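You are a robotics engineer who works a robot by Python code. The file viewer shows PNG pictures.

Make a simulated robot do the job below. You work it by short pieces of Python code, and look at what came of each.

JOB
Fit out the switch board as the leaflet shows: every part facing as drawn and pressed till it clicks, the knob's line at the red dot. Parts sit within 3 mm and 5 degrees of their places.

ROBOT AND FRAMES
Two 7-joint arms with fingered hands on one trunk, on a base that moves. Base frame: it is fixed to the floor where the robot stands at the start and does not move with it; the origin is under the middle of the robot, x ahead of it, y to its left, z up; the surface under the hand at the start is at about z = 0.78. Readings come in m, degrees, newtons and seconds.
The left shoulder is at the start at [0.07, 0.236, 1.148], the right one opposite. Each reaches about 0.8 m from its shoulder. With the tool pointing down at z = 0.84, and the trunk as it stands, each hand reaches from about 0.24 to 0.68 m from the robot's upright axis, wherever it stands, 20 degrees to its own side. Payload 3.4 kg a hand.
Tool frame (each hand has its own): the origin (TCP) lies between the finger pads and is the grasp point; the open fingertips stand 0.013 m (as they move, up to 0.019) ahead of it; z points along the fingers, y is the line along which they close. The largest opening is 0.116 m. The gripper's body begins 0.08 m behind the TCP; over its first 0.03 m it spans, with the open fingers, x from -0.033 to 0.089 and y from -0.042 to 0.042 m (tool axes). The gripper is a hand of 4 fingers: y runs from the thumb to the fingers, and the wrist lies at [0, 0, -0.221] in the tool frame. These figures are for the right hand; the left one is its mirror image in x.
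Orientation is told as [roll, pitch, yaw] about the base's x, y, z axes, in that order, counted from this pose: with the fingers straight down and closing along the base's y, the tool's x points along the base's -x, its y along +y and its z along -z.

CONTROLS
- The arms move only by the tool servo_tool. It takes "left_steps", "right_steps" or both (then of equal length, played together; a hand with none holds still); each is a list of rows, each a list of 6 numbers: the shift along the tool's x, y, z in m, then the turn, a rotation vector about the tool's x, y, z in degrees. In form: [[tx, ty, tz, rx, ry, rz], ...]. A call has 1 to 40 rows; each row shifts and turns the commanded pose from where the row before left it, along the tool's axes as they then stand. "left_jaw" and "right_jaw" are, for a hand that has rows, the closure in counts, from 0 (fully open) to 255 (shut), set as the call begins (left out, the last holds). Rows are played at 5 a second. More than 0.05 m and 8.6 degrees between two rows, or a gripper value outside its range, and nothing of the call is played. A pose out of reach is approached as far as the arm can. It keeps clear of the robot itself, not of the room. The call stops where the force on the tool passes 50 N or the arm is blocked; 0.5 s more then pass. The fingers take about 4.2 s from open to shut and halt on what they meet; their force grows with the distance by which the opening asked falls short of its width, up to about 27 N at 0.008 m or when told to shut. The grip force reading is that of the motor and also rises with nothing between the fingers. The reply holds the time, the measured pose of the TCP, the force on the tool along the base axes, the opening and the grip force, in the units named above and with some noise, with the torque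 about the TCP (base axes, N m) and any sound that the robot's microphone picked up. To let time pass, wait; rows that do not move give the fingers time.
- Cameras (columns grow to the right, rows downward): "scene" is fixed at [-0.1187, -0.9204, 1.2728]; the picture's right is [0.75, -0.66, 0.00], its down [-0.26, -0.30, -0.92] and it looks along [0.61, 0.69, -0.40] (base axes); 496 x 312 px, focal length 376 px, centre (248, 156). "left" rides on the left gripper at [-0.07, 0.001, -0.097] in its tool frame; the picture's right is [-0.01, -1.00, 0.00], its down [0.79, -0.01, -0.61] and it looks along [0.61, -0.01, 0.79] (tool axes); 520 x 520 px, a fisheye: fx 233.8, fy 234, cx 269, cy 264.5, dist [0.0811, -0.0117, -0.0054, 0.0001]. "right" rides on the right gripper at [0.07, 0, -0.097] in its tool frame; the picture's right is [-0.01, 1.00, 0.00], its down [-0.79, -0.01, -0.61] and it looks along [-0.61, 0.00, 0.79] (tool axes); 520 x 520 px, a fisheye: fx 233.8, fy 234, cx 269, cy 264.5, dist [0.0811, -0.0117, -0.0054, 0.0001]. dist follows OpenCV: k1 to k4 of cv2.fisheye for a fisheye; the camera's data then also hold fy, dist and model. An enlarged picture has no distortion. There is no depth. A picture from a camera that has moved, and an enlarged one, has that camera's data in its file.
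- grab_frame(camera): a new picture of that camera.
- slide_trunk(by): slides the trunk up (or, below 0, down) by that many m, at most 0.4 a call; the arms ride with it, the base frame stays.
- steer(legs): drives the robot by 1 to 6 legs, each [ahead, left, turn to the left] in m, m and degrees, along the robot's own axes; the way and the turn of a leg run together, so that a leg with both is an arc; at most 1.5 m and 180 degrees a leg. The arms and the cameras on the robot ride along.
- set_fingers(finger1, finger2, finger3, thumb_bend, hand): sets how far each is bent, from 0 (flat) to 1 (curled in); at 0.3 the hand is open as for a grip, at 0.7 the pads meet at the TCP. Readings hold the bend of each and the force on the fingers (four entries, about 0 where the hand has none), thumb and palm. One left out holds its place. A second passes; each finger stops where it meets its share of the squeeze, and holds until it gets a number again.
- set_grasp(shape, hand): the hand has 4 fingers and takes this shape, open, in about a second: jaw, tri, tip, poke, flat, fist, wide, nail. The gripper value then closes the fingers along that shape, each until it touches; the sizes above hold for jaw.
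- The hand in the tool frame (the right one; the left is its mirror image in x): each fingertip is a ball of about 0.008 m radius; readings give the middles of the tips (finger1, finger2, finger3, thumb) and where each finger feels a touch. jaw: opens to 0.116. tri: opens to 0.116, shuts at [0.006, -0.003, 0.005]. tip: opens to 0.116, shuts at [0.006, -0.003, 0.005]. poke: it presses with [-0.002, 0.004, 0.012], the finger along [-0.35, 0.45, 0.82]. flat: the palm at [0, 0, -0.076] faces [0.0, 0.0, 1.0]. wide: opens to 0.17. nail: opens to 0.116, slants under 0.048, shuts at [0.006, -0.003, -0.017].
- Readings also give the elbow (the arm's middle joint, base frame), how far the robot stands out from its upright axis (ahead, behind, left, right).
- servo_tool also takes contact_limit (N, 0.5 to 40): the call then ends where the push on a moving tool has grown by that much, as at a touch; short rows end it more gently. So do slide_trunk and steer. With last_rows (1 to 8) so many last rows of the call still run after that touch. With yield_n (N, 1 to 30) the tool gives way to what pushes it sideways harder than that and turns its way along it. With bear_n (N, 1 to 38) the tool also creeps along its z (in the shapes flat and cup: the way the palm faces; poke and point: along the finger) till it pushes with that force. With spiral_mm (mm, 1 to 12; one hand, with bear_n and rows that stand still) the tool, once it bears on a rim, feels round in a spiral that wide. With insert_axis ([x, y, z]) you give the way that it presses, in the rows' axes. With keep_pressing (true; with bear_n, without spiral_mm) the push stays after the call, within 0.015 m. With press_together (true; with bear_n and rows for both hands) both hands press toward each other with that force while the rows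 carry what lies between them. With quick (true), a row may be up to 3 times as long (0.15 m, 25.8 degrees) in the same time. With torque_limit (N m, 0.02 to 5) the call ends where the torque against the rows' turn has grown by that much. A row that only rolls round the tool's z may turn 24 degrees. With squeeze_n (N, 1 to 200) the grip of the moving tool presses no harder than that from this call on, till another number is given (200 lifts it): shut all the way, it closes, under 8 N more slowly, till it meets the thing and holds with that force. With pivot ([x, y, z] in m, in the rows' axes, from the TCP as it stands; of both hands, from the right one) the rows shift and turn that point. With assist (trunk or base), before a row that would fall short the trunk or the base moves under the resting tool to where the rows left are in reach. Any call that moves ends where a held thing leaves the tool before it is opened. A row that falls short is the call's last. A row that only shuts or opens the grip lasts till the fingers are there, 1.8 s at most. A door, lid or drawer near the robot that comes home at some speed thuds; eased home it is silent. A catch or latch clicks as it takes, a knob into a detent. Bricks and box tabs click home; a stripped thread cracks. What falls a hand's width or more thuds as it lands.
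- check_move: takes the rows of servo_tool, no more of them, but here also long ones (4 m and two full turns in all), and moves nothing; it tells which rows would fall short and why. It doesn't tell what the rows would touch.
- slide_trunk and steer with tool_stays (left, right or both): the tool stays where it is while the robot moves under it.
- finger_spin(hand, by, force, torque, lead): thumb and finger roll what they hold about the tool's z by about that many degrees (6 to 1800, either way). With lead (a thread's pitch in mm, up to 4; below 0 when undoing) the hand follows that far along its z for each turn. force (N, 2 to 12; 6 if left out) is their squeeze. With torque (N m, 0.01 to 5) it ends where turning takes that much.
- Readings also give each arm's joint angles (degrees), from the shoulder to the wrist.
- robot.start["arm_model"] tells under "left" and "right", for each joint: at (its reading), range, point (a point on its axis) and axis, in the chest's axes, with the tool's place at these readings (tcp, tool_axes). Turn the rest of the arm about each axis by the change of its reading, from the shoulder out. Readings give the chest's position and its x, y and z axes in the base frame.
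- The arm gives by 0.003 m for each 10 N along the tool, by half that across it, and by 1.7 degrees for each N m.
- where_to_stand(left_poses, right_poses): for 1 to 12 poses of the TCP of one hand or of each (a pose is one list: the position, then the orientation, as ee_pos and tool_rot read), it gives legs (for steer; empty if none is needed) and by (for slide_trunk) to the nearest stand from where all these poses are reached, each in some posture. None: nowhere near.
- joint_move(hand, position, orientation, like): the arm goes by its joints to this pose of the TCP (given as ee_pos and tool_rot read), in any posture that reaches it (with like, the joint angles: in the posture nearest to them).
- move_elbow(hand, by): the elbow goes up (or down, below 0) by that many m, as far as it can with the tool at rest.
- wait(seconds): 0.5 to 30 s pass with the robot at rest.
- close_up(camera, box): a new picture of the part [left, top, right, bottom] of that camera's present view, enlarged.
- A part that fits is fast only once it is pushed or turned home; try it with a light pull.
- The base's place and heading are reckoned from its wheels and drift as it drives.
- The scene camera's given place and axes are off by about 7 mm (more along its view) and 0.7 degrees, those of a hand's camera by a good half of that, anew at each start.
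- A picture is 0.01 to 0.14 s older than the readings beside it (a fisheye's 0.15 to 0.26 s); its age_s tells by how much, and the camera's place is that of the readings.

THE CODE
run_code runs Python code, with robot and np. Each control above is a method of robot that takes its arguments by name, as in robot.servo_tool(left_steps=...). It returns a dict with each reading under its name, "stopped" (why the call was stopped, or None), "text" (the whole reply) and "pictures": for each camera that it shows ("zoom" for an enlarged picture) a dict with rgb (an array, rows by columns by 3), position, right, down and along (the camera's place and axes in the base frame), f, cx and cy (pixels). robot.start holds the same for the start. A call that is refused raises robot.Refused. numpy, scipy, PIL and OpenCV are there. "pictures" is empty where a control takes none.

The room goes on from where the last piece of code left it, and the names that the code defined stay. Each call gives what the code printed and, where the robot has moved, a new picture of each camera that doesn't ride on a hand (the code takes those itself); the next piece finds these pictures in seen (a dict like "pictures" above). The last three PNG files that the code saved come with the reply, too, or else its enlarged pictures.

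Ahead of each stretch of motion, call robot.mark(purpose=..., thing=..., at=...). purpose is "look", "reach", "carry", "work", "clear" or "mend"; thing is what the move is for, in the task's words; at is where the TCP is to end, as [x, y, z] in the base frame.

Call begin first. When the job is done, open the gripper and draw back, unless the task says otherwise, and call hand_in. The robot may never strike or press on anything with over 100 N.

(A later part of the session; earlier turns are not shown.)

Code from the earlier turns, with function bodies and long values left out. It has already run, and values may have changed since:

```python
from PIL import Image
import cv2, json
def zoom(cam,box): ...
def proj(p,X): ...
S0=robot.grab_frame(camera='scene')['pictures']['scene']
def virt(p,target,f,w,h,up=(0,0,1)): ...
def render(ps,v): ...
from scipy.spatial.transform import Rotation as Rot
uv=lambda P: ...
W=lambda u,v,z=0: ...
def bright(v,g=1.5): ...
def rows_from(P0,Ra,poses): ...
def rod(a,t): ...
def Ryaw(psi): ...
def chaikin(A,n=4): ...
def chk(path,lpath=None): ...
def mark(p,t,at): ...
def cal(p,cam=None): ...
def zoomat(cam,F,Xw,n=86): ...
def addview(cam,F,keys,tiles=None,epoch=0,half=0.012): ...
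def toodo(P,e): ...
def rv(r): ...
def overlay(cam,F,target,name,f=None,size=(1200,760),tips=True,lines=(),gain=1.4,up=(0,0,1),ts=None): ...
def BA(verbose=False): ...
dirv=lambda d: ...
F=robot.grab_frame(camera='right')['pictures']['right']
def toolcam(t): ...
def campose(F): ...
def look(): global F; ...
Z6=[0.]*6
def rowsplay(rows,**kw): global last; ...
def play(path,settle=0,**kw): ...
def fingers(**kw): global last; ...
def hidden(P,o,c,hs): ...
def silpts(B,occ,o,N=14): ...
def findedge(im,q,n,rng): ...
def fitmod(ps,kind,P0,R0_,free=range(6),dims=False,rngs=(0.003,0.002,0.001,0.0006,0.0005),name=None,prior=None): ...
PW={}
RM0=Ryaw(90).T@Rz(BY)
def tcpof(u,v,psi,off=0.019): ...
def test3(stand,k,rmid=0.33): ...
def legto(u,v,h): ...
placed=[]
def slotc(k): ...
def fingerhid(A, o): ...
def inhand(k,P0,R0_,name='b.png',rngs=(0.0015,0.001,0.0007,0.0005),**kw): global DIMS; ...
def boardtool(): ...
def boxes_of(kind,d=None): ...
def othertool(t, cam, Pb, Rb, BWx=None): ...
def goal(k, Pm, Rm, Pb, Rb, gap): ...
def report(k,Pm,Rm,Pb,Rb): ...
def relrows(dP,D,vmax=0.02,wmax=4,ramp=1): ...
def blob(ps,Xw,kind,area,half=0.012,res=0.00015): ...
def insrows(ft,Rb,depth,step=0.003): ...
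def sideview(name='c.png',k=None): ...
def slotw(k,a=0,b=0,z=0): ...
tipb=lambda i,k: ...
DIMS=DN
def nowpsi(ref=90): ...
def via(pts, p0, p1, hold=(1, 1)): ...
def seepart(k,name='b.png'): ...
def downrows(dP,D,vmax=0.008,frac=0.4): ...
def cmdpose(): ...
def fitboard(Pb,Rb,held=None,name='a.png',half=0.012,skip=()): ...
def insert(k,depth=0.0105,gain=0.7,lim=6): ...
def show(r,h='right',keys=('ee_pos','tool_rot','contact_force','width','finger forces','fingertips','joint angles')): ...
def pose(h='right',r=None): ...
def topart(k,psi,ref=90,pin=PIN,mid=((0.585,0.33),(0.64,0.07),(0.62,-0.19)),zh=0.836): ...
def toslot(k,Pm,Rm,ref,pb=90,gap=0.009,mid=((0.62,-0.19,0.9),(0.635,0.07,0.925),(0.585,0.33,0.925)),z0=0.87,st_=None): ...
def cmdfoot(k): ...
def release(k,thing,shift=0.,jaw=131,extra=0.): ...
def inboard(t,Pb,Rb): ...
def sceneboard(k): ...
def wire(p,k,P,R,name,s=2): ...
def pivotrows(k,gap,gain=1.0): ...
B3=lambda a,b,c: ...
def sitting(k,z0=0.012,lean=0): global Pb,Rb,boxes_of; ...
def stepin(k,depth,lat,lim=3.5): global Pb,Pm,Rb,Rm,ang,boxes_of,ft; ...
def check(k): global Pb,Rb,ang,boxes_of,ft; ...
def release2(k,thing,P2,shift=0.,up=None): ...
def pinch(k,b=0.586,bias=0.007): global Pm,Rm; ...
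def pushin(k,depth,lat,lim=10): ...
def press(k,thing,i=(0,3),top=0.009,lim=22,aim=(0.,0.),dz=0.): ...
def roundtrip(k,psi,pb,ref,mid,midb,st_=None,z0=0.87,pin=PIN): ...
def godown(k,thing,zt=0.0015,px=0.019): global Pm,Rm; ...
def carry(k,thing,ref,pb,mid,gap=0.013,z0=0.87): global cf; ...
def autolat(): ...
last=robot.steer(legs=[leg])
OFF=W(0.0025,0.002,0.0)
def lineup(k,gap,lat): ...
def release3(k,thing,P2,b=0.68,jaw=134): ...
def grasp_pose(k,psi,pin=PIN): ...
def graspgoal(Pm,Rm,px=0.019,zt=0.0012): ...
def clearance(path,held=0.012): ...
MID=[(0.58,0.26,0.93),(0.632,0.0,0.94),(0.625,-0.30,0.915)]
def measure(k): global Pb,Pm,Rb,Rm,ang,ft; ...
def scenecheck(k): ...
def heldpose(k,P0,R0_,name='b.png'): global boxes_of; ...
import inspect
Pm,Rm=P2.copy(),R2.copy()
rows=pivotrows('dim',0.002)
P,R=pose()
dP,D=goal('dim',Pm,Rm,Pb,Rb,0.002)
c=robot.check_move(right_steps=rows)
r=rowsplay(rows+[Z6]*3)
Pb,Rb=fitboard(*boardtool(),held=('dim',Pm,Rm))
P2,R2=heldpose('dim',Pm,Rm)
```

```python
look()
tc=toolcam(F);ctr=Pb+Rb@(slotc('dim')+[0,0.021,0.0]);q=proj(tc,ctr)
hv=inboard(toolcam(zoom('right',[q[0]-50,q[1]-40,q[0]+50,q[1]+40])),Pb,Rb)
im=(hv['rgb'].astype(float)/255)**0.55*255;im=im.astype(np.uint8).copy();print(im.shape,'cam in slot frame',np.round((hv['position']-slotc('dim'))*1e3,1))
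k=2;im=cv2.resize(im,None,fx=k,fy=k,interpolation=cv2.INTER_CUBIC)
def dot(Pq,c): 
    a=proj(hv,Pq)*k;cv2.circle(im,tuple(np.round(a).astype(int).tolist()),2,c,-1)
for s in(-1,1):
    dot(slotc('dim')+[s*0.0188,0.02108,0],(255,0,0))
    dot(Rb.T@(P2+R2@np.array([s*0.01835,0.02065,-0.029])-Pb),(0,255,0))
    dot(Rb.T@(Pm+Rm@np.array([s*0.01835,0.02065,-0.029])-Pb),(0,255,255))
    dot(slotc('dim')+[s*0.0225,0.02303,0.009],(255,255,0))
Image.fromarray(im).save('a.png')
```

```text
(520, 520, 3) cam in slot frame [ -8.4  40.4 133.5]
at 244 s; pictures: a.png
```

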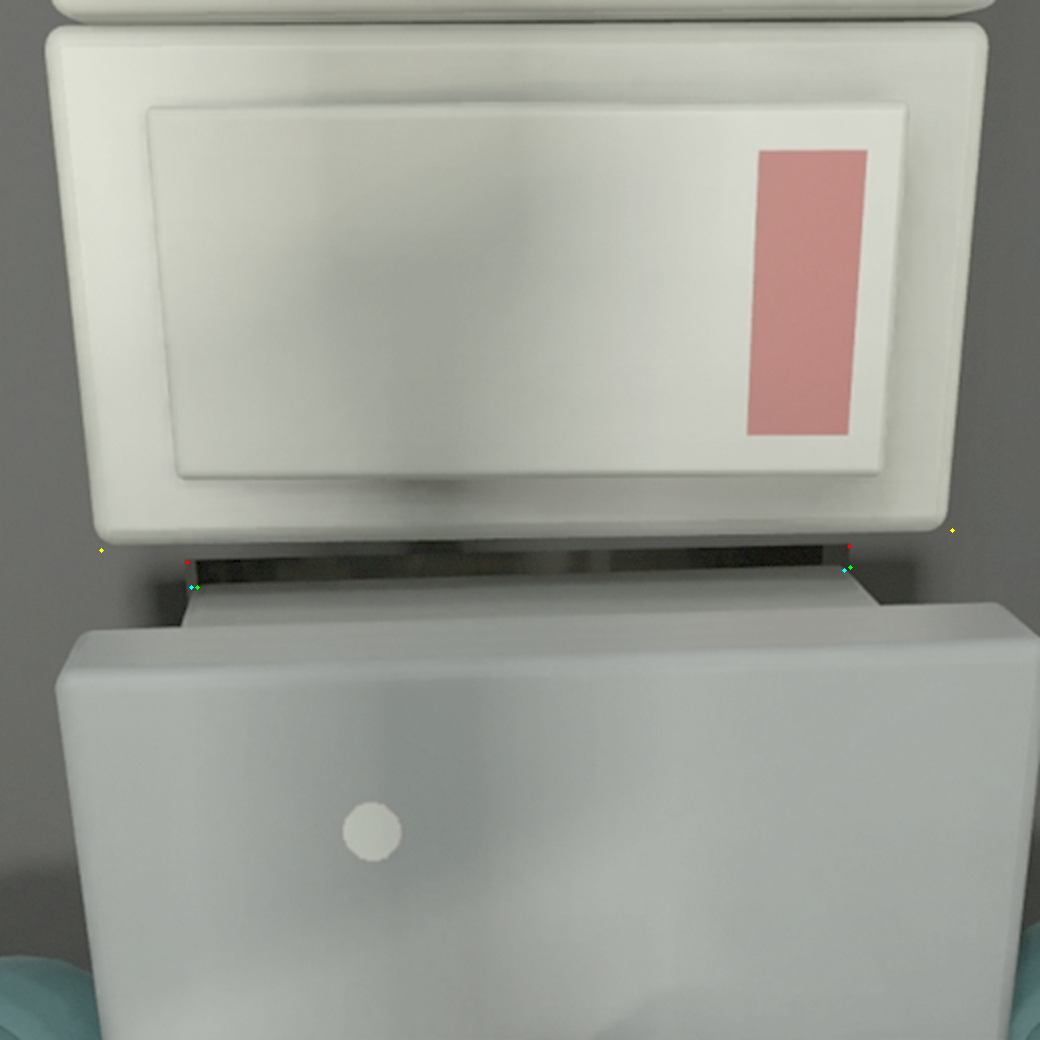

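```python
Pm=(Pm+P2)/2;Rm=Rot.from_matrix([Rm,R2]).mean().as_matrix()
def rimview(k,Pq,Rq,half=0.02108,name='a.png'):
    look();tc=toolcam(F);ctr=Pb+Rb@(slotc(k)+[0,half,0.0]);q=proj(tc,ctr)
    hv=inboard(toolcam(zoom('right',[q[0]-50,q[1]-40,q[0]+50,q[1]+40])),Pb,Rb)
    im=((hv['rgb'].astype(float)/255)**0.55*255).astype(np.uint8);im=cv2.resize(im,None,fx=2,fy=2,interpolation=cv2.INTER_CUBIC)
    def dot(P_,c): cv2.circle(im,tuple(np.round(proj(hv,P_)*2).astype(int).tolist()),2,c,-1)
    for s in(-1,1):
        dot(slotc(k)+[s*0.0188,half,0],(255,0,0));dot(Rb.T@(Pq+Rq@np.array([s*0.01835,half-np.sign(half)*0.00043,-0.029])-Pb),(0,255,0))
    Image.fromarray(im[300:800]).save(name)
def aboutfoot(d_mm,w_deg):
    f0=Pm-Rm[:,2]*0.029;D=rv(Rb@np.radians(w_deg));return rows_from(np.zeros(3),np.eye(3),[(f0+Rb@np.array(d_mm)/1e3-D@f0,D)])
P,R=pose();Pc,Rc_=cmdpose();f0=Pm-Rm[:,2]*0.029;print('cmd-meas foot',np.round(uv(Pc+Rc_@f0-P-R@f0)*1e3,2))
mark('mend','dimmer',P-[0,0,0.010])
r=rowsplay(aboutfoot([-0.05,0.7,-1.0],[-1.0,0.3,-0.35])+[Z6]*2);show(r,keys=('ee_pos','tool_rot','contact_force'))
Pb,Rb=fitboard(*boardtool(),held=('dim',Pm,Rm));ft,ang=report('dim',Pm,Rm,Pb,Rb)
P2,R2=heldpose('dim',Pm,Rm);sideview(k='dim');cf=cmdfoot('dim');rimview('dim',P2,R2);print([tipb(i,'dim') for i in range(4)])
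```

```text
cmd-meas foot [ 0.01  0.82 -1.21]
t 244.6 stopped:  | heard: None
  ee_pos [0.6057, 0.3054, 0.8654]; tool_rot [3.4, 3.6, -110.0]; contact_force [-0.5, -1.1, -0.5]
board screws [('s2', 0.13), ('s3', 0.04), ('s4', 0.18)] edges 119 / 180 shift [-0.52  1.11  0.18] [-0.07 -0.08  0.03]
foot from slot (u,v,z) mm [0.61 0.25 0.67] lean/turn [-0.41  0.04 -0.23]
fit n 165 med 0.084 mm, inl 0.75 
top [ 0.65  0.21 29.35] foot from slot (u,v,z) mm [0.54 0.27 0.35] lean/turn [ 0.12  0.23 -0.23]
commanded foot [0.96 0.92 0.14]
[array([29. , -1.4, 22.9]), array([ 35.6, -40.1,  23.4]), array([-38.5, -39.2,  18.8]), array([-27.3,  -1. ,  23.5])]
at 245 s; pictures: scene, b.png, c.png, a.png
```

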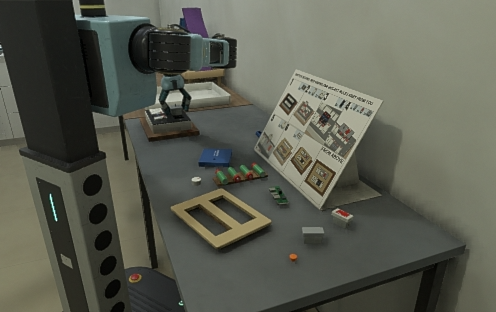

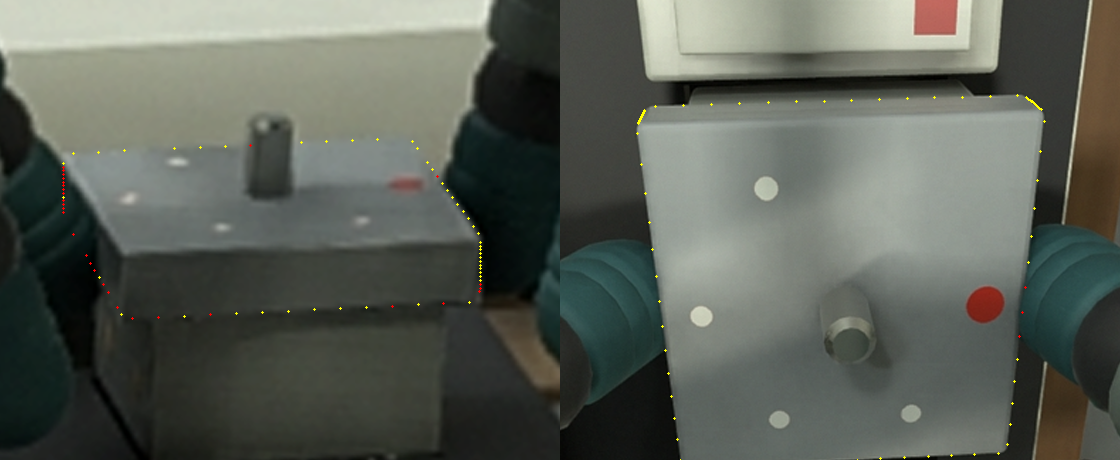

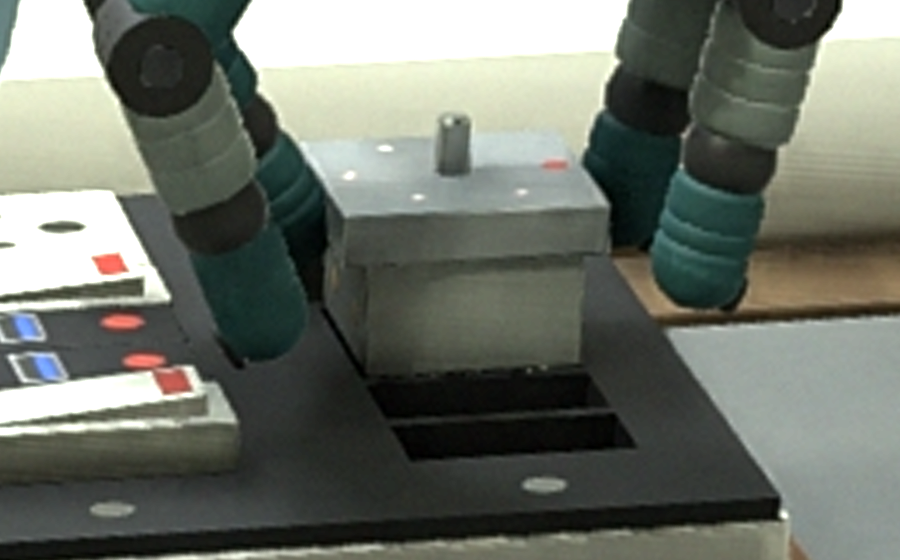

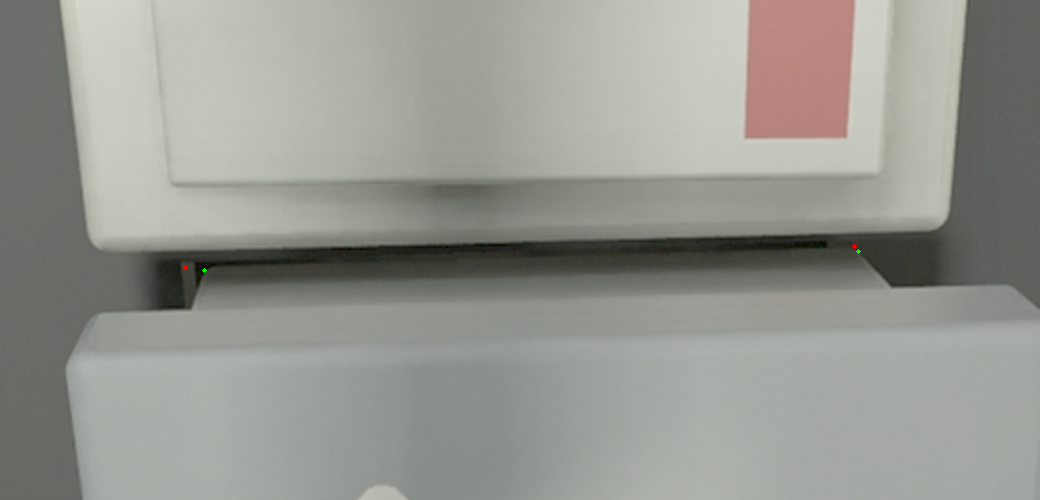

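```python
mark('carry','dimmer',pose()[0]-[0,0,0.008])
r=rowsplay([B3(-0.9,-0.15,-0.3),B3(0,0,-1.2),B3(0,-0.1,-2.0),B3(0,-0.15,-2.2),B3(0,-0.15,-2.2)]+[Z6]*3,contact_limit=3.5);show(r,keys=('ee_pos','tool_rot','finger forces','mean force'))
Pb,Rb=fitboard(*boardtool(),held=('dim',Pm,Rm));ft,ang=report('dim',Pm,Rm,Pb,Rb)
P2,R2=heldpose('dim',Pm,Rm);sideview(k='dim');cf=cmdfoot('dim');rimview('dim',P2,R2);print([tipb(i,'dim') for i in range(4)],uv(np.array(r['right_contact_force'])))
```

```text
t 246.4 stopped:  | heard: None
  ee_pos [0.6047, 0.3055, 0.8586]; tool_rot [3.5, 3.7, -110.0]; finger forces [8.3, 0.1, 0.0, 0.0, 7.3, 0.1]; mean force [0.81, 0.11, -0.4]
board screws [('s2', 0.19), ('s3', 0.03), ('s4', 0.12)] edges 121 / 178 shift [-0.43  1.14  0.13] [-0.07 -0.04  0.16]
foot from slot (u,v,z) mm [-0.77 -0.46 -6.62] lean/turn [-0.4  -0.02 -0.26]
fit n 161 med 0.089 mm, inl 0.76 
top [-0.48 -0.47 22.16] foot from slot (u,v,z) mm [-0.36 -0.28 -6.83] lean/turn [ 0.39 -0.26 -0.1 ]
commanded foot [ 0.34  0.34 -7.8 ]
[array([27.7, -1.6, 15.9]), array([ 34.2, -40.9,  16.1]), array([-39.9, -39.9,  11.4]), array([-27.6,  -2.2,  16.2])] [ 1.2118 -0.414   0.1   ]
at 246 s; pictures: scene, b.png, c.png, a.png
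```

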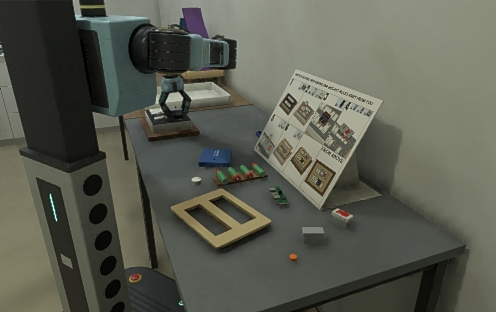

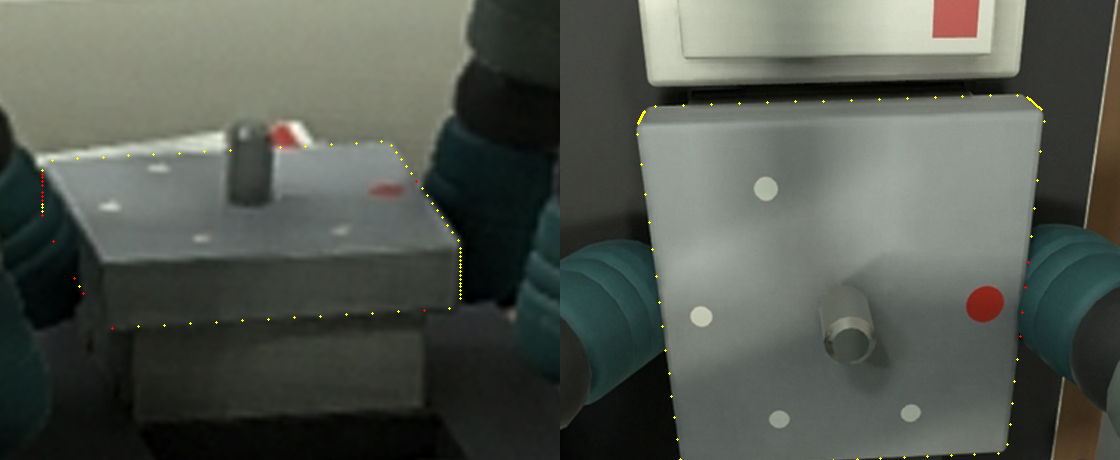

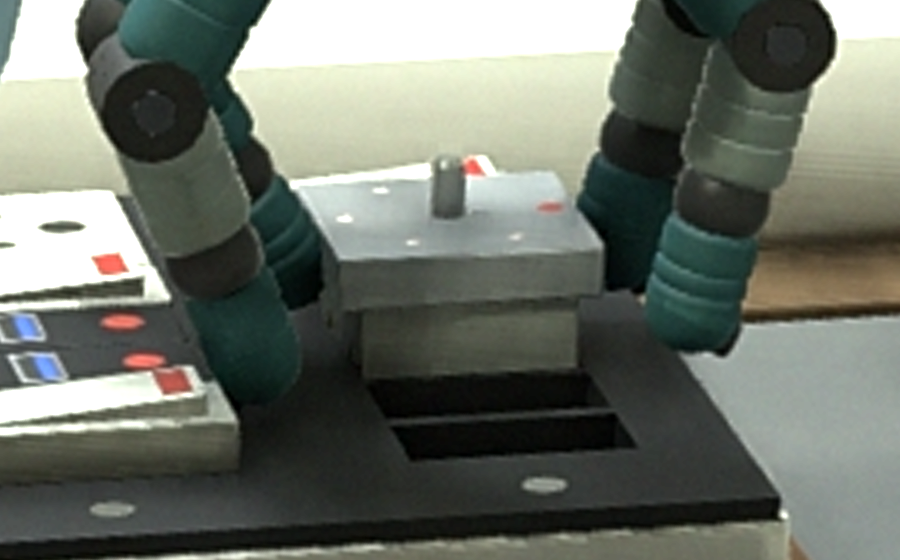

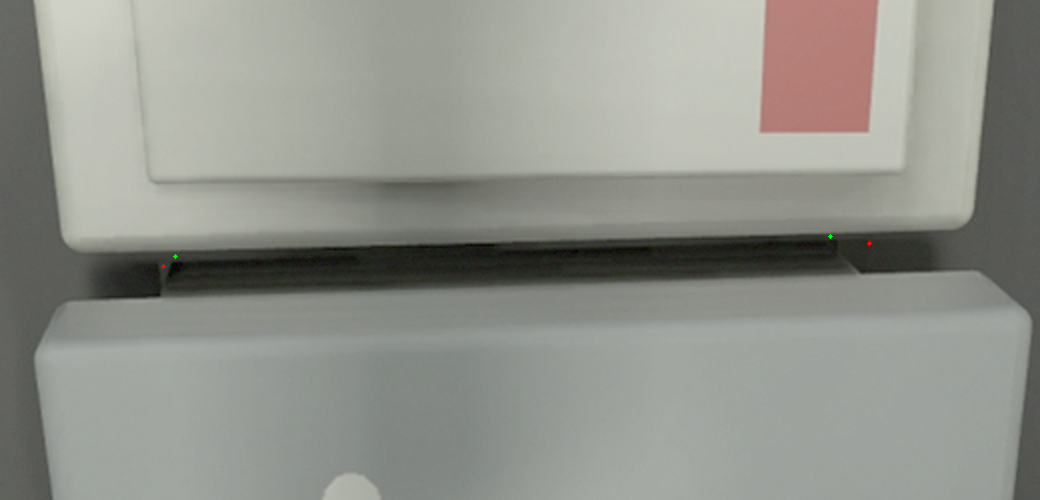

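```python
def aboutpt(f0,d_mm,w_deg):
    D=rv(Rb@np.radians(w_deg));return rows_from(np.zeros(3),np.eye(3),[(f0+Rb@np.array(d_mm)/1e3-D@f0,D)])
mark('carry','dimmer',pose()[0]-[0,0,0.003])
f0=Pm-Rm[:,2]*0.014
r=rowsplay(aboutpt(f0,[0.2,0,-1.6],[-0.7,0,0])*2+[Z6]*2,contact_limit=5);show(r,keys=('ee_pos','tool_rot','finger forces','mean force'))
Pb,Rb=fitboard(*boardtool(),held=('dim',Pm,Rm));ft,ang=report('dim',Pm,Rm,Pb,Rb)
P2,R2=heldpose('dim',Pm,Rm);sideview(k='dim');cf=cmdfoot('dim');print([tipb(i,'dim') for i in range(4)],uv(np.array(r['right_contact_force'])))
```

```text
t 247.9 stopped: stopped in row 4 (right hand): the force on the tool changed by as much as  | heard: None
  ee_pos [0.6075, 0.305, 0.8566]; tool_rot [3.6, 2.5, -110.3]; finger forces [5.7, 0.0, 0.0, 0.1, 1.4, 0.1]; mean force [2.8, -0.51, 3.1]
board screws [('s2', 0.19), ('s4', 0.03)] edges 98 / 183 shift [-0.34  0.46 -0.19] [-0.04  0.01 -0.04]
foot from slot (u,v,z) mm [ 2.85 -0.3  -8.62] lean/turn [-1.78 -0.17 -0.54]
fit n 107 med 0.154 mm, inl 0.50 
top [ 1.24  1.25 19.63] foot from slot (u,v,z) mm [ 3.    0.88 -9.32] lean/turn [-0.74 -3.47  0.32]
commanded foot [ 1.15  0.01 -9.72]
[array([27.8, -1.8, 15.6]), array([ 37.5, -40.3,  15.2]), array([-36.1, -38.4,  10.7]), array([-30.6,  -0.3,  13.1])] [ 4.106  -1.0728  1.4   ]
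at 248 s; pictures: scene, a.png, b.png, c.png
```

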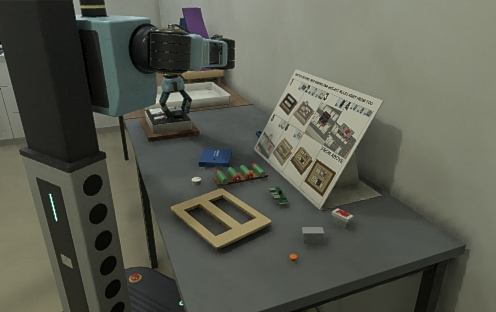

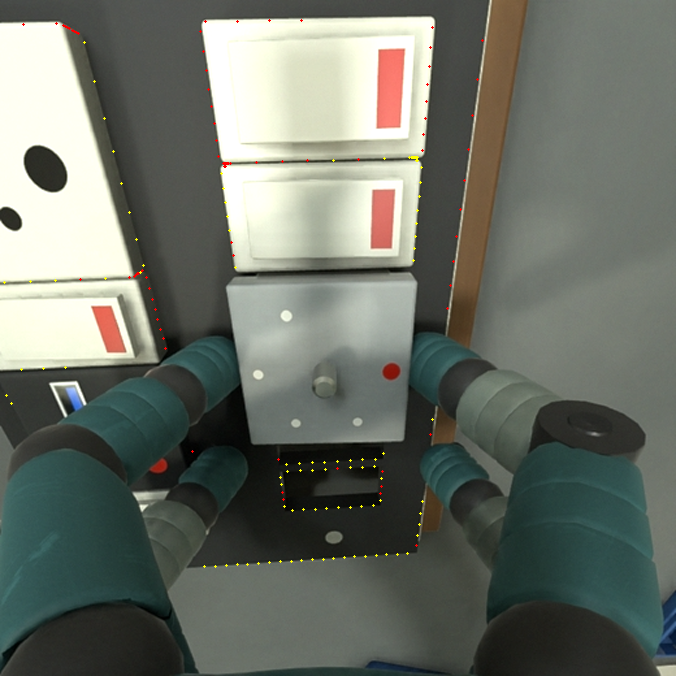

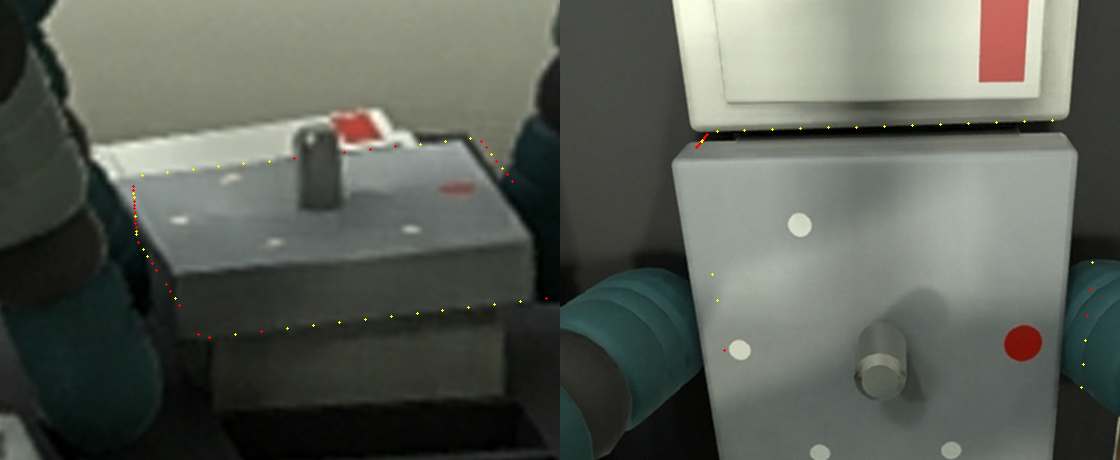

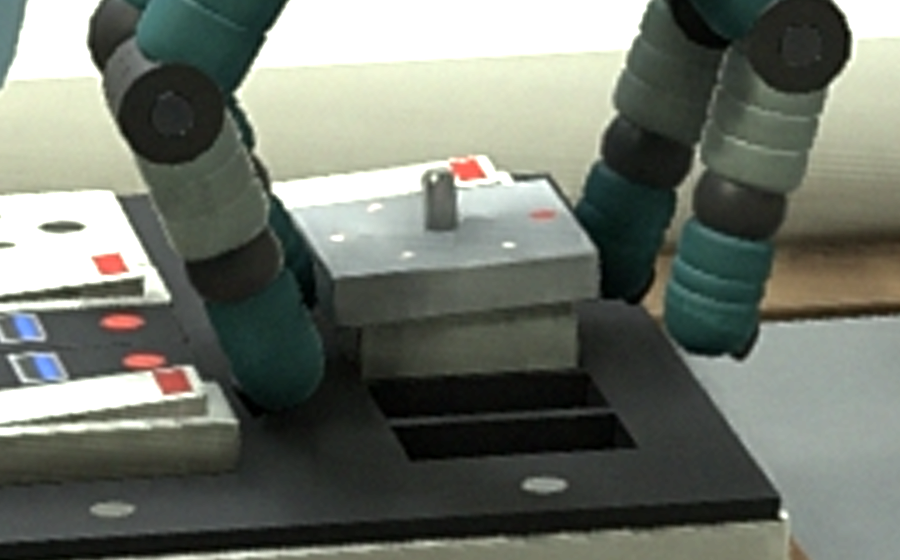

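```python
look();Pb,Rb=fitboard(*boardtool(),skip=['dim'])
P2,R2=heldpose('dim',Pb+Rb@(slotc('dim')+[-0.0018,0,0.0205]),Rb@rod([0,1,0],np.radians(-4)))
P2,R2=heldpose('dim',P2,R2);f2,_=report('dim',P2,R2,Pb,Rb)
print(last['right_fingertips'],last['right_touch'],last['right_bend'],last['right_finger forces'],last['right_width'],last['right_ft_torque']);print([tipb(i,'dim') for i in range(4)])
P,R=pose();Pc,Rc_=cmdpose();print('cmd-meas',np.round(uv(Pc-P)*1e3,2))
```

```text
board screws [('s2', 0.19), ('s4', 0.04)] edges 108 / 186 shift [-0.32  0.46 -0.18] [-0.04 -0.02 -0.04]
fit n 161 med 0.071 mm, inl 0.70 
top [-1.54  0.02 19.81] foot from slot (u,v,z) mm [ 0.33 -0.27 -9.13] lean/turn [-0.58 -3.71  0.13]
fit n 163 med 0.071 mm, inl 0.67 
top [-1.55  0.02 19.82] foot from slot (u,v,z) mm [ 0.33 -0.25 -9.13] lean/turn [-0.54 -3.71  0.12]
foot from slot (u,v,z) mm [ 0.33 -0.25 -9.13] lean/turn [-0.54 -3.71  0.12]
[[0.0186, 0.0273, 0.0055], [-0.0198, 0.0374, 0.0049], [-0.0187, -0.0364, 0.0048], [0.0195, -0.0312, 0.0044]] [[0.0179, 0.0212, 0.006], None, None, [0.0189, -0.0243, 0.0056]] [0.57, 0.5, 0.51, 0.55] [5.7, 0.0, 0.0, 0.1, 1.4, 0.1] 0.0423 [0.0, -0.07, -0.1]
[array([27.8, -1.8, 15.6]), array([ 37.5, -40.3,  15.2]), array([-36.1, -38.5,  10.7]), array([-30.6,  -0.4,  13.1])]
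cmd-meas [-2.04  0.65 -1.31]
at 248 s; pictures: scene, a.png, b.png
```

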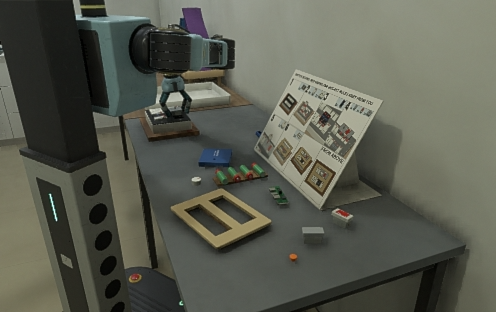

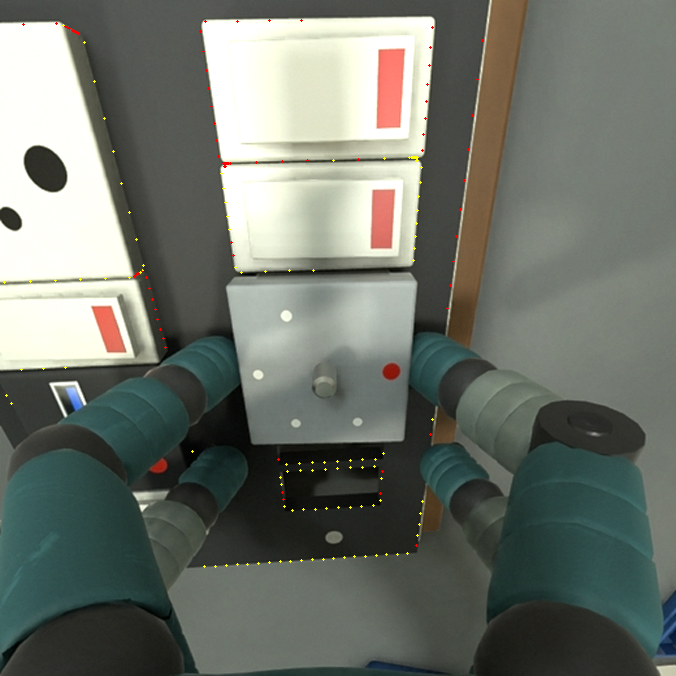

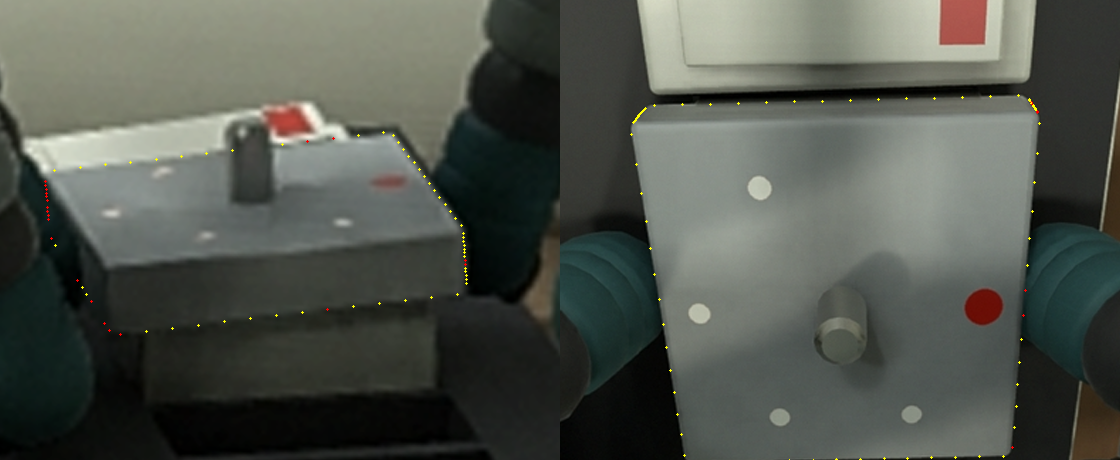

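```python
ok=release3('dim','dimmer',P2,b=0.66);print(ok)
```

```text
t 249.9 stopped:  | heard: None
  ee_pos [0.6053, 0.3087, 0.8781]; contact_force [0.0, -0.3, 0.7]
board screws [('s2', 0.21), ('s3', 0.03), ('s4', 0.12)] edges 128 / 209 shift [ 0.51  0.75 -0.7 ] [ 0.06 -0.08  0.17]
fit n 90 med 0.142 mm, inl 0.51 
dim top less seat mm [-0.24 -4.18 10.58] lean [ 3.44 -4.11  2.27]
t 251.1 stopped:  | heard: None
  ee_pos [0.6053, 0.3086, 0.8781]; tool_rot [-0.3, 0.0, -109.6]; contact_force [0.7, 0.4, 1.5]; width 0.015; finger forces [0.1, 0.0, 0.0, 0.1, 0.0, 0.0]; fingertips [[0.0191, 0.0138, 0.0054], [-0.0192, 0.0364, 0.005], [-0.0187, -0.0364, 0.0048], [0.0196, -0.016, 0.0045]]; joint angles [82.2, -6.4, -89.9, 70.2, -97.6, 88.0, -68.0]
board screws [('s2', 0.28), ('s3', 0.03), ('s4', 0.04)] edges 121 / 204 shift [0.29 0.98 1.09] [-0.04 -0.06  0.17]
fit n 95 med 0.134 mm, inl 0.55 
dim top less seat mm [-0.3  -3.32 10.72] lean [ 2.34 -3.97  1.87]
[ 9.6  1.3 35.2] [-20.2   1.6  36.3]
True
at 251 s; pictures: scene, a.png, b.png, c.png
```

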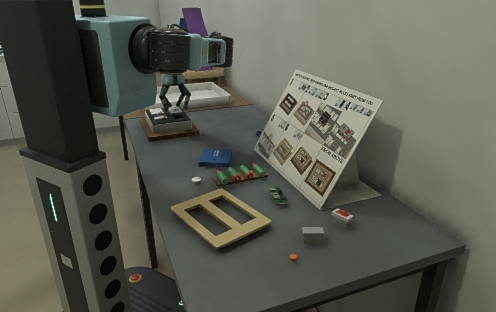

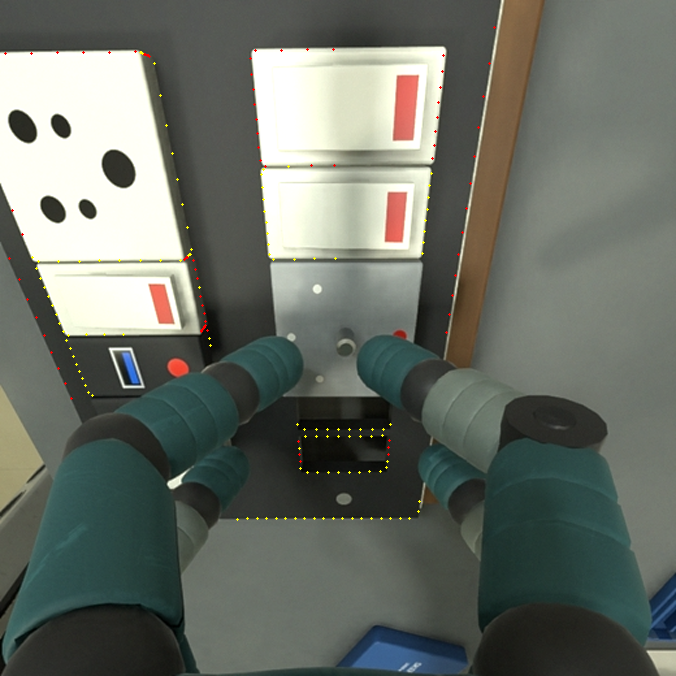

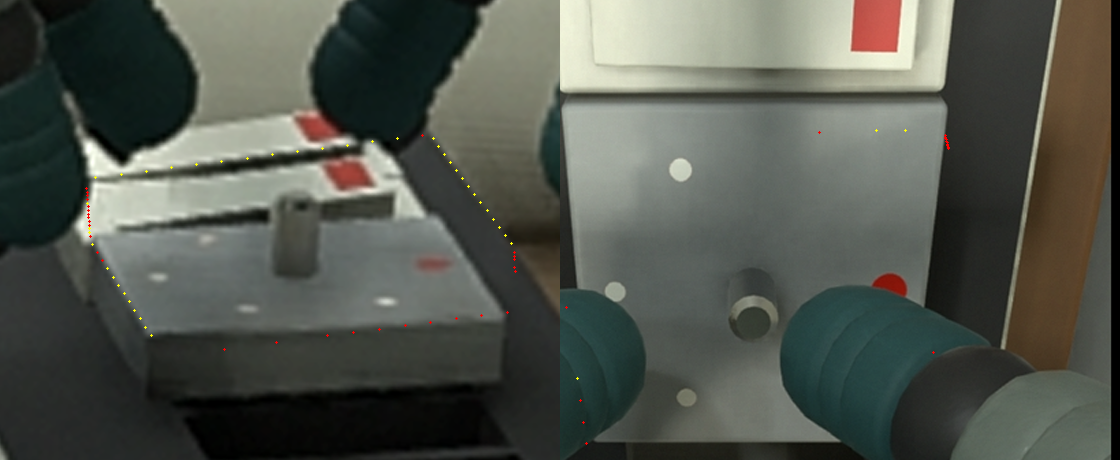

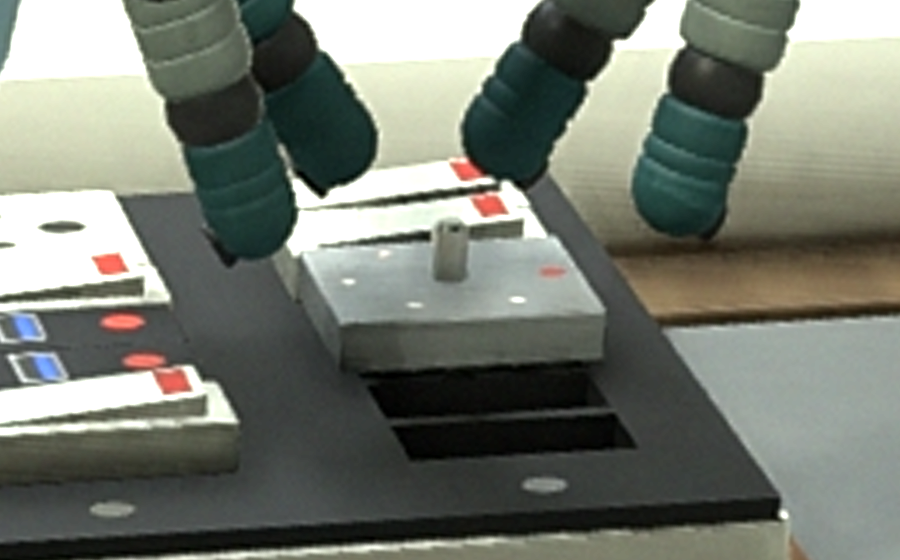

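```python
Pq,Rq=sitting('dim',0.0105,0)
r=press('dim','dimmer',top=Pq[2],lim=20,aim=(0,0),dz=0.002);print(r.get('heard'));sitting('dim',0.009,0);print([tipb(i,'dim') for i in range(4)]);sideview(k='dim')
```

```text
board screws [('s2', 0.28), ('s3', 0.03), ('s4', 0.04)] edges 122 / 204 shift [0.29 0.97 1.09] [-0.04 -0.06  0.17]
fit n 163 med 0.076 mm, inl 0.68 
dim top less seat mm [-0.03 -0.25  1.76] lean [-0.03 -0.46 -0.55]
t 254.2 stopped: stopped in row 11 (right hand): the force on the tool changed by as much as | heard: snap
  ee_pos [0.6083, 0.3053, 0.8621]; contact_force [0.3, 0.3, 0.2]; finger forces [0.8, 0.0, 0.0, 0.0, 0.0, 0.0]
snap
board screws [('s2', 0.12), ('s3', 0.09), ('s4', 0.11)] edges 101 / 183 shift [-0.75 -0.82  1.65] [-0.06 -0.13  0.  ]
fit n 131 med 0.122 mm, inl 0.52 
dim top less seat mm [-0.09 -0.01  1.08] lean [ 1.47 -0.5  -0.59]
[array([16.2, -0.2, 20.9]), array([ 38.8, -38.8,  19.4]), array([-34. , -38.3,  19.8]), array([-12.6,  -1.7,  20.5])]
at 254 s; pictures: scene, a.png, b.png, c.png
```

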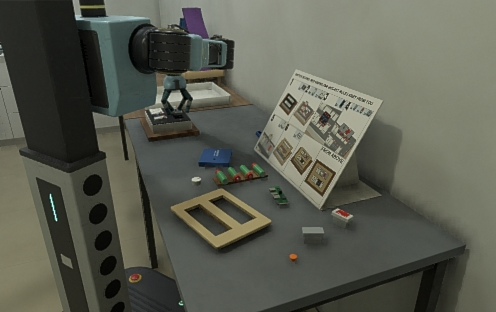

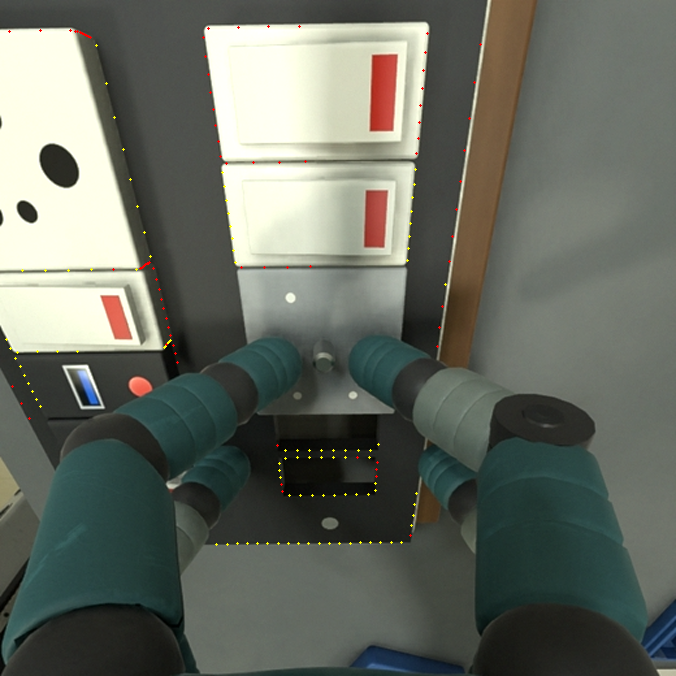

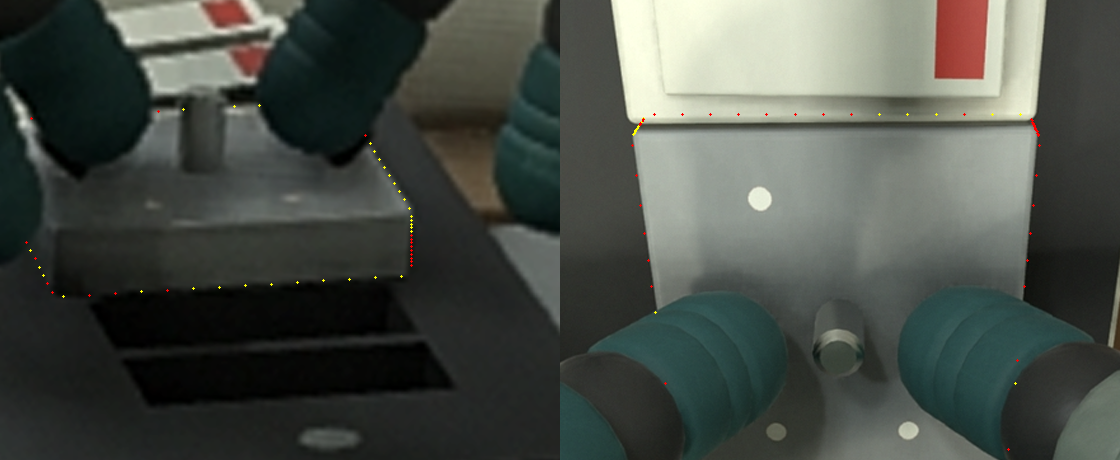

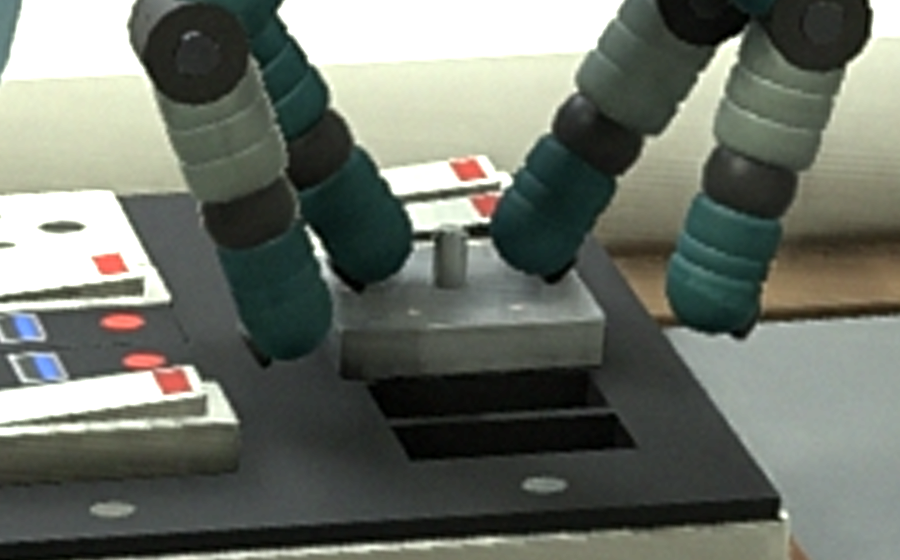

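```python
placed.append('dim');TILT=np.eye(3)
print(PW['ind'],PW['blank'],MID,placed,OFF,RM0)
```

```text
(array([ 0.5273, -0.5231,  0.8074]), np.float64(110.14396169047336)) (array([ 0.426 , -0.5186,  0.8074]), np.float64(-21.386830231527114)) [(0.58, 0.26, 0.93), (0.632, 0.0, 0.94), (0.625, -0.3, 0.915)] ['swA', 'sock', 'swB', 'swD', 'swC', 'usb1', 'usb2', 'dim'] [0.003 0.001 0.   ] [[ 0. -1.  0.]
 [-1. -0.  0.]
 [ 0.  0. -1.]]
at 254 s; pictures: none, as the robot has not moved
```

```python
midI=[(0.575,0.27,0.925),(0.625,0.02,0.935),(0.615,-0.30,0.915)]
for pb in (90,270):
    rows,ok=roundtrip('ind',200.1,pb,270,midI,midI[::-1]);print(len(rows),ok)
c=cal(zoomat('scene',S0,(PW['ind'][0]+PW['blank'][0])/2));bright(render([c],virt(c,(PW['ind'][0]+PW['blank'][0])/2,3500,900,560)),1.3).save('c.png')
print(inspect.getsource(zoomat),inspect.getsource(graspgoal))
```

```text
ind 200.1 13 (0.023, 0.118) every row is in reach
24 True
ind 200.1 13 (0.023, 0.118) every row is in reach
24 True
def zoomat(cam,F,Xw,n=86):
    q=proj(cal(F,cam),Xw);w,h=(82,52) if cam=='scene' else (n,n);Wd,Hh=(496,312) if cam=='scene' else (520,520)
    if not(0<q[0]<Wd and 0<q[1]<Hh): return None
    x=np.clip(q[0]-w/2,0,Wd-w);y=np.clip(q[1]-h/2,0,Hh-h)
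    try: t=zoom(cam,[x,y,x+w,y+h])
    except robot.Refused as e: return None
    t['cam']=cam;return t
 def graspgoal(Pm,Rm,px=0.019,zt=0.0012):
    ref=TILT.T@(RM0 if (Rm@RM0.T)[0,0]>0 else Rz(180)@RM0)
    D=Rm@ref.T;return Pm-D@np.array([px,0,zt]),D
at 254 s; pictures: scene, c.png
```

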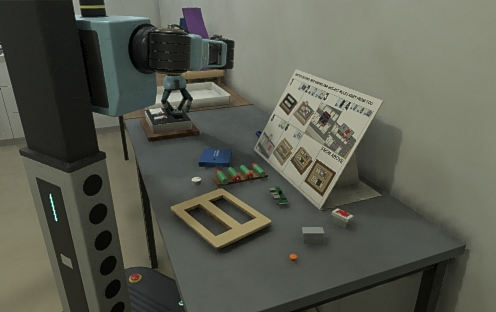

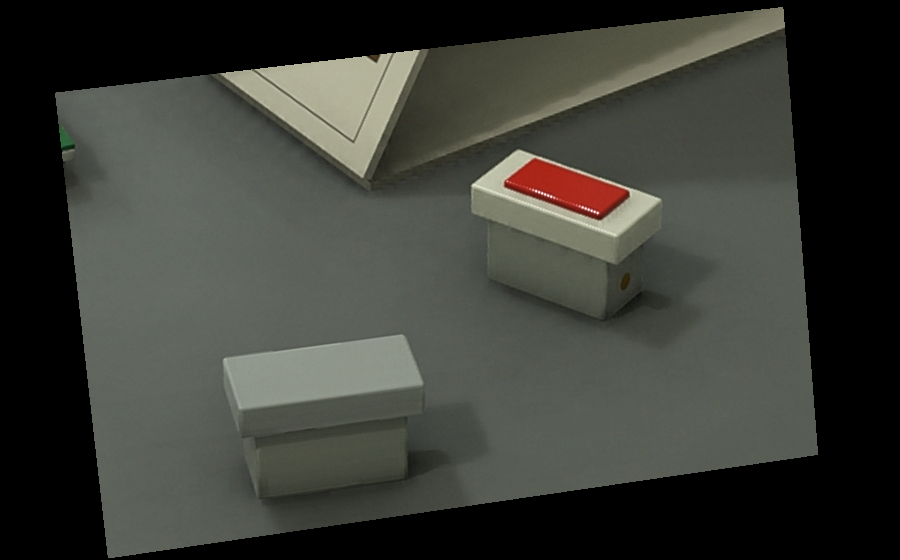

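```python
rows,ok=roundtrip('ind',200.1,90,270,midI,midI[::-1])
if ok:
    mark('reach','indicator',grasp_pose('ind',200.1)[0]);r=rowsplay(rows+[Z6]*3,right_jaw=131);show(r)
    Pm,Rm=seepart('ind');Image.fromarray(F['right']['rgb'] if 'right' in F else F['rgb']).save('a.png')
```

```text
ind 200.1 13 (0.023, 0.118) every row is in reach
t 260.6 stopped:  | heard: None
  ee_pos [0.5091, -0.5208, 0.8349]; tool_rot [0.2, -0.1, -179.7]; contact_force [-0.5, -0.1, -0.2]; width 0.0563; finger forces [0.1, 0.1, 0.0, 0.0, 0.0, 0.1]; fingertips [[0.0193, 0.0368, 0.0052], [-0.0192, 0.0364, 0.005], [-0.0187, -0.0364, 0.0048], [0.0178, -0.0356, 0.0044]]; joint angles [87.2, 131.9, -105.6, 94.6, -89.7, 72.2, -112.2]
fit n 116 med 0.023 mm, inl 0.92 
in hand [22.97  1.35 28.03] [0.09 0.06 0.3 ] foot [23.01  1.3  57.03]
seen less expected (u,v,z) mm [ 1.2 -0.5  0.1] [-0.    0.    0.42]
Traceback (most recent call last):
  File "code127", line 4, in <module>
    Pm,Rm=seepart('ind');Image.fromarray(F['right']['rgb'] if 'right' in F else F['rgb']).save('a.png')
                                         ~~~~~~~~~~^^^^^^^
IndexError: only integers, slices (`:`), ellipsis (`...`), numpy.newaxis (`None`) and integer or boolean arrays are valid indices
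at 261 s; pictures: scene, b.png
```

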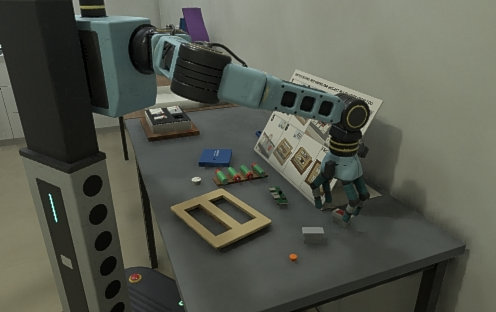

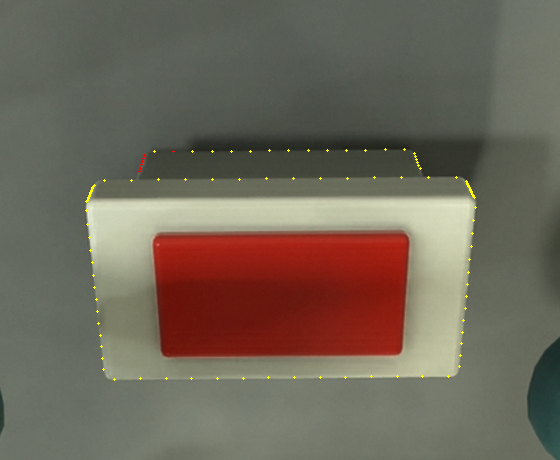

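```python
Image.fromarray(F['rgb']).save('a.png')
tg=W(0.70,-0.27,0.87);cs=[cal(zoomat('scene',S0,tg+[0,0,dz])) for dz in(-0.04,0.04)];bright(render(cs,virt(cs[0],tg,3000,800,700)),1.5).save('c.png')
```

```text
at 261 s; pictures: a.png, c.png
```

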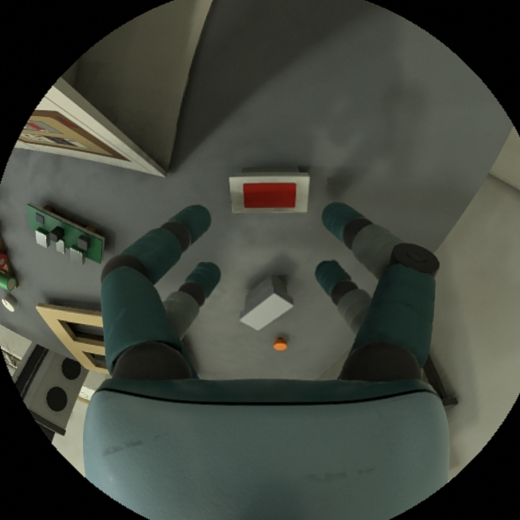

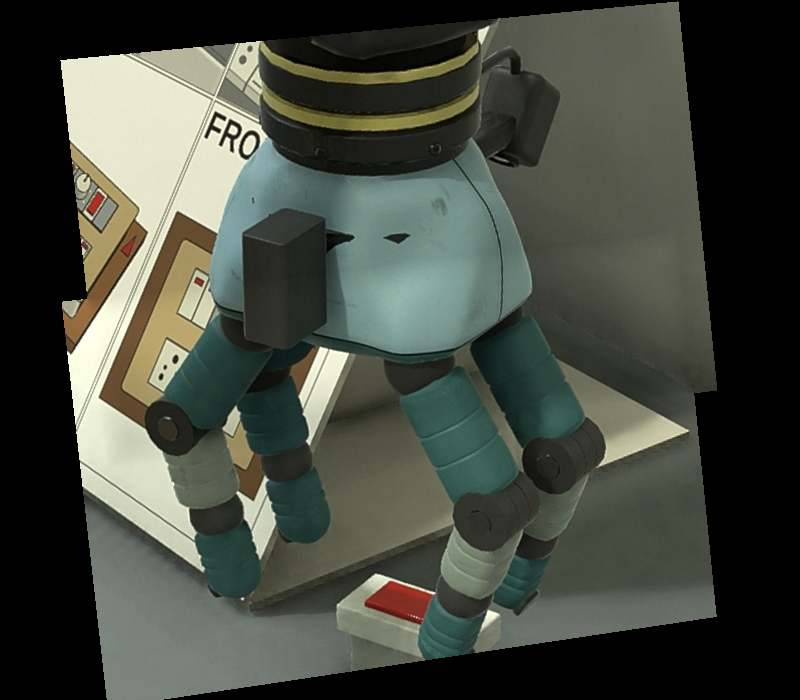

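```python
ok=godown('ind','indicator');print(ok)
if ok: ok=pinch('ind',0.586,0.016);print(ok)
```

```text
t 262.0 stopped:  | heard: None
  ee_pos [0.511, -0.5232, 0.8086]; contact_force [0.0, -0.2, -0.1]; finger forces [0.1, 0.1, 0.1, 0.0, 0.0, 0.1]
fit n 120 med 0.035 mm, inl 0.95 
in hand [19.9  -0.64  0.86] [-0.32 -0.33 -0.24] foot [19.73 -0.47 29.86]
seen less expected (u,v,z) mm [ 0.7 -0.1  0. ] [-0.    0.    0.31]
True
t 263.2 stopped:  | heard: None
  ee_pos [0.5123, -0.5227, 0.8076]; tool_rot [-0.2, 0.3, 179.8]; contact_force [-0.8, 1.0, 1.4]; width 0.041; finger forces [7.6, 0.0, 0.0, 0.0, 8.0, 0.0]; fingertips [[0.0186, 0.0295, 0.0061], [-0.0192, 0.0364, 0.005], [-0.0187, -0.0364, 0.0048], [0.0194, -0.0266, 0.0043]]; joint angles [88.5, 129.5, -110.7, 91.4, -89.2, 68.0, -112.6]
fit n 120 med 0.037 mm, inl 0.90 
in hand [19.98 -1.23  1.22] [ 0.71 -0.13 -0.19] foot [19.91 -1.59 30.21]
True
at 263 s; pictures: scene, b.png
```

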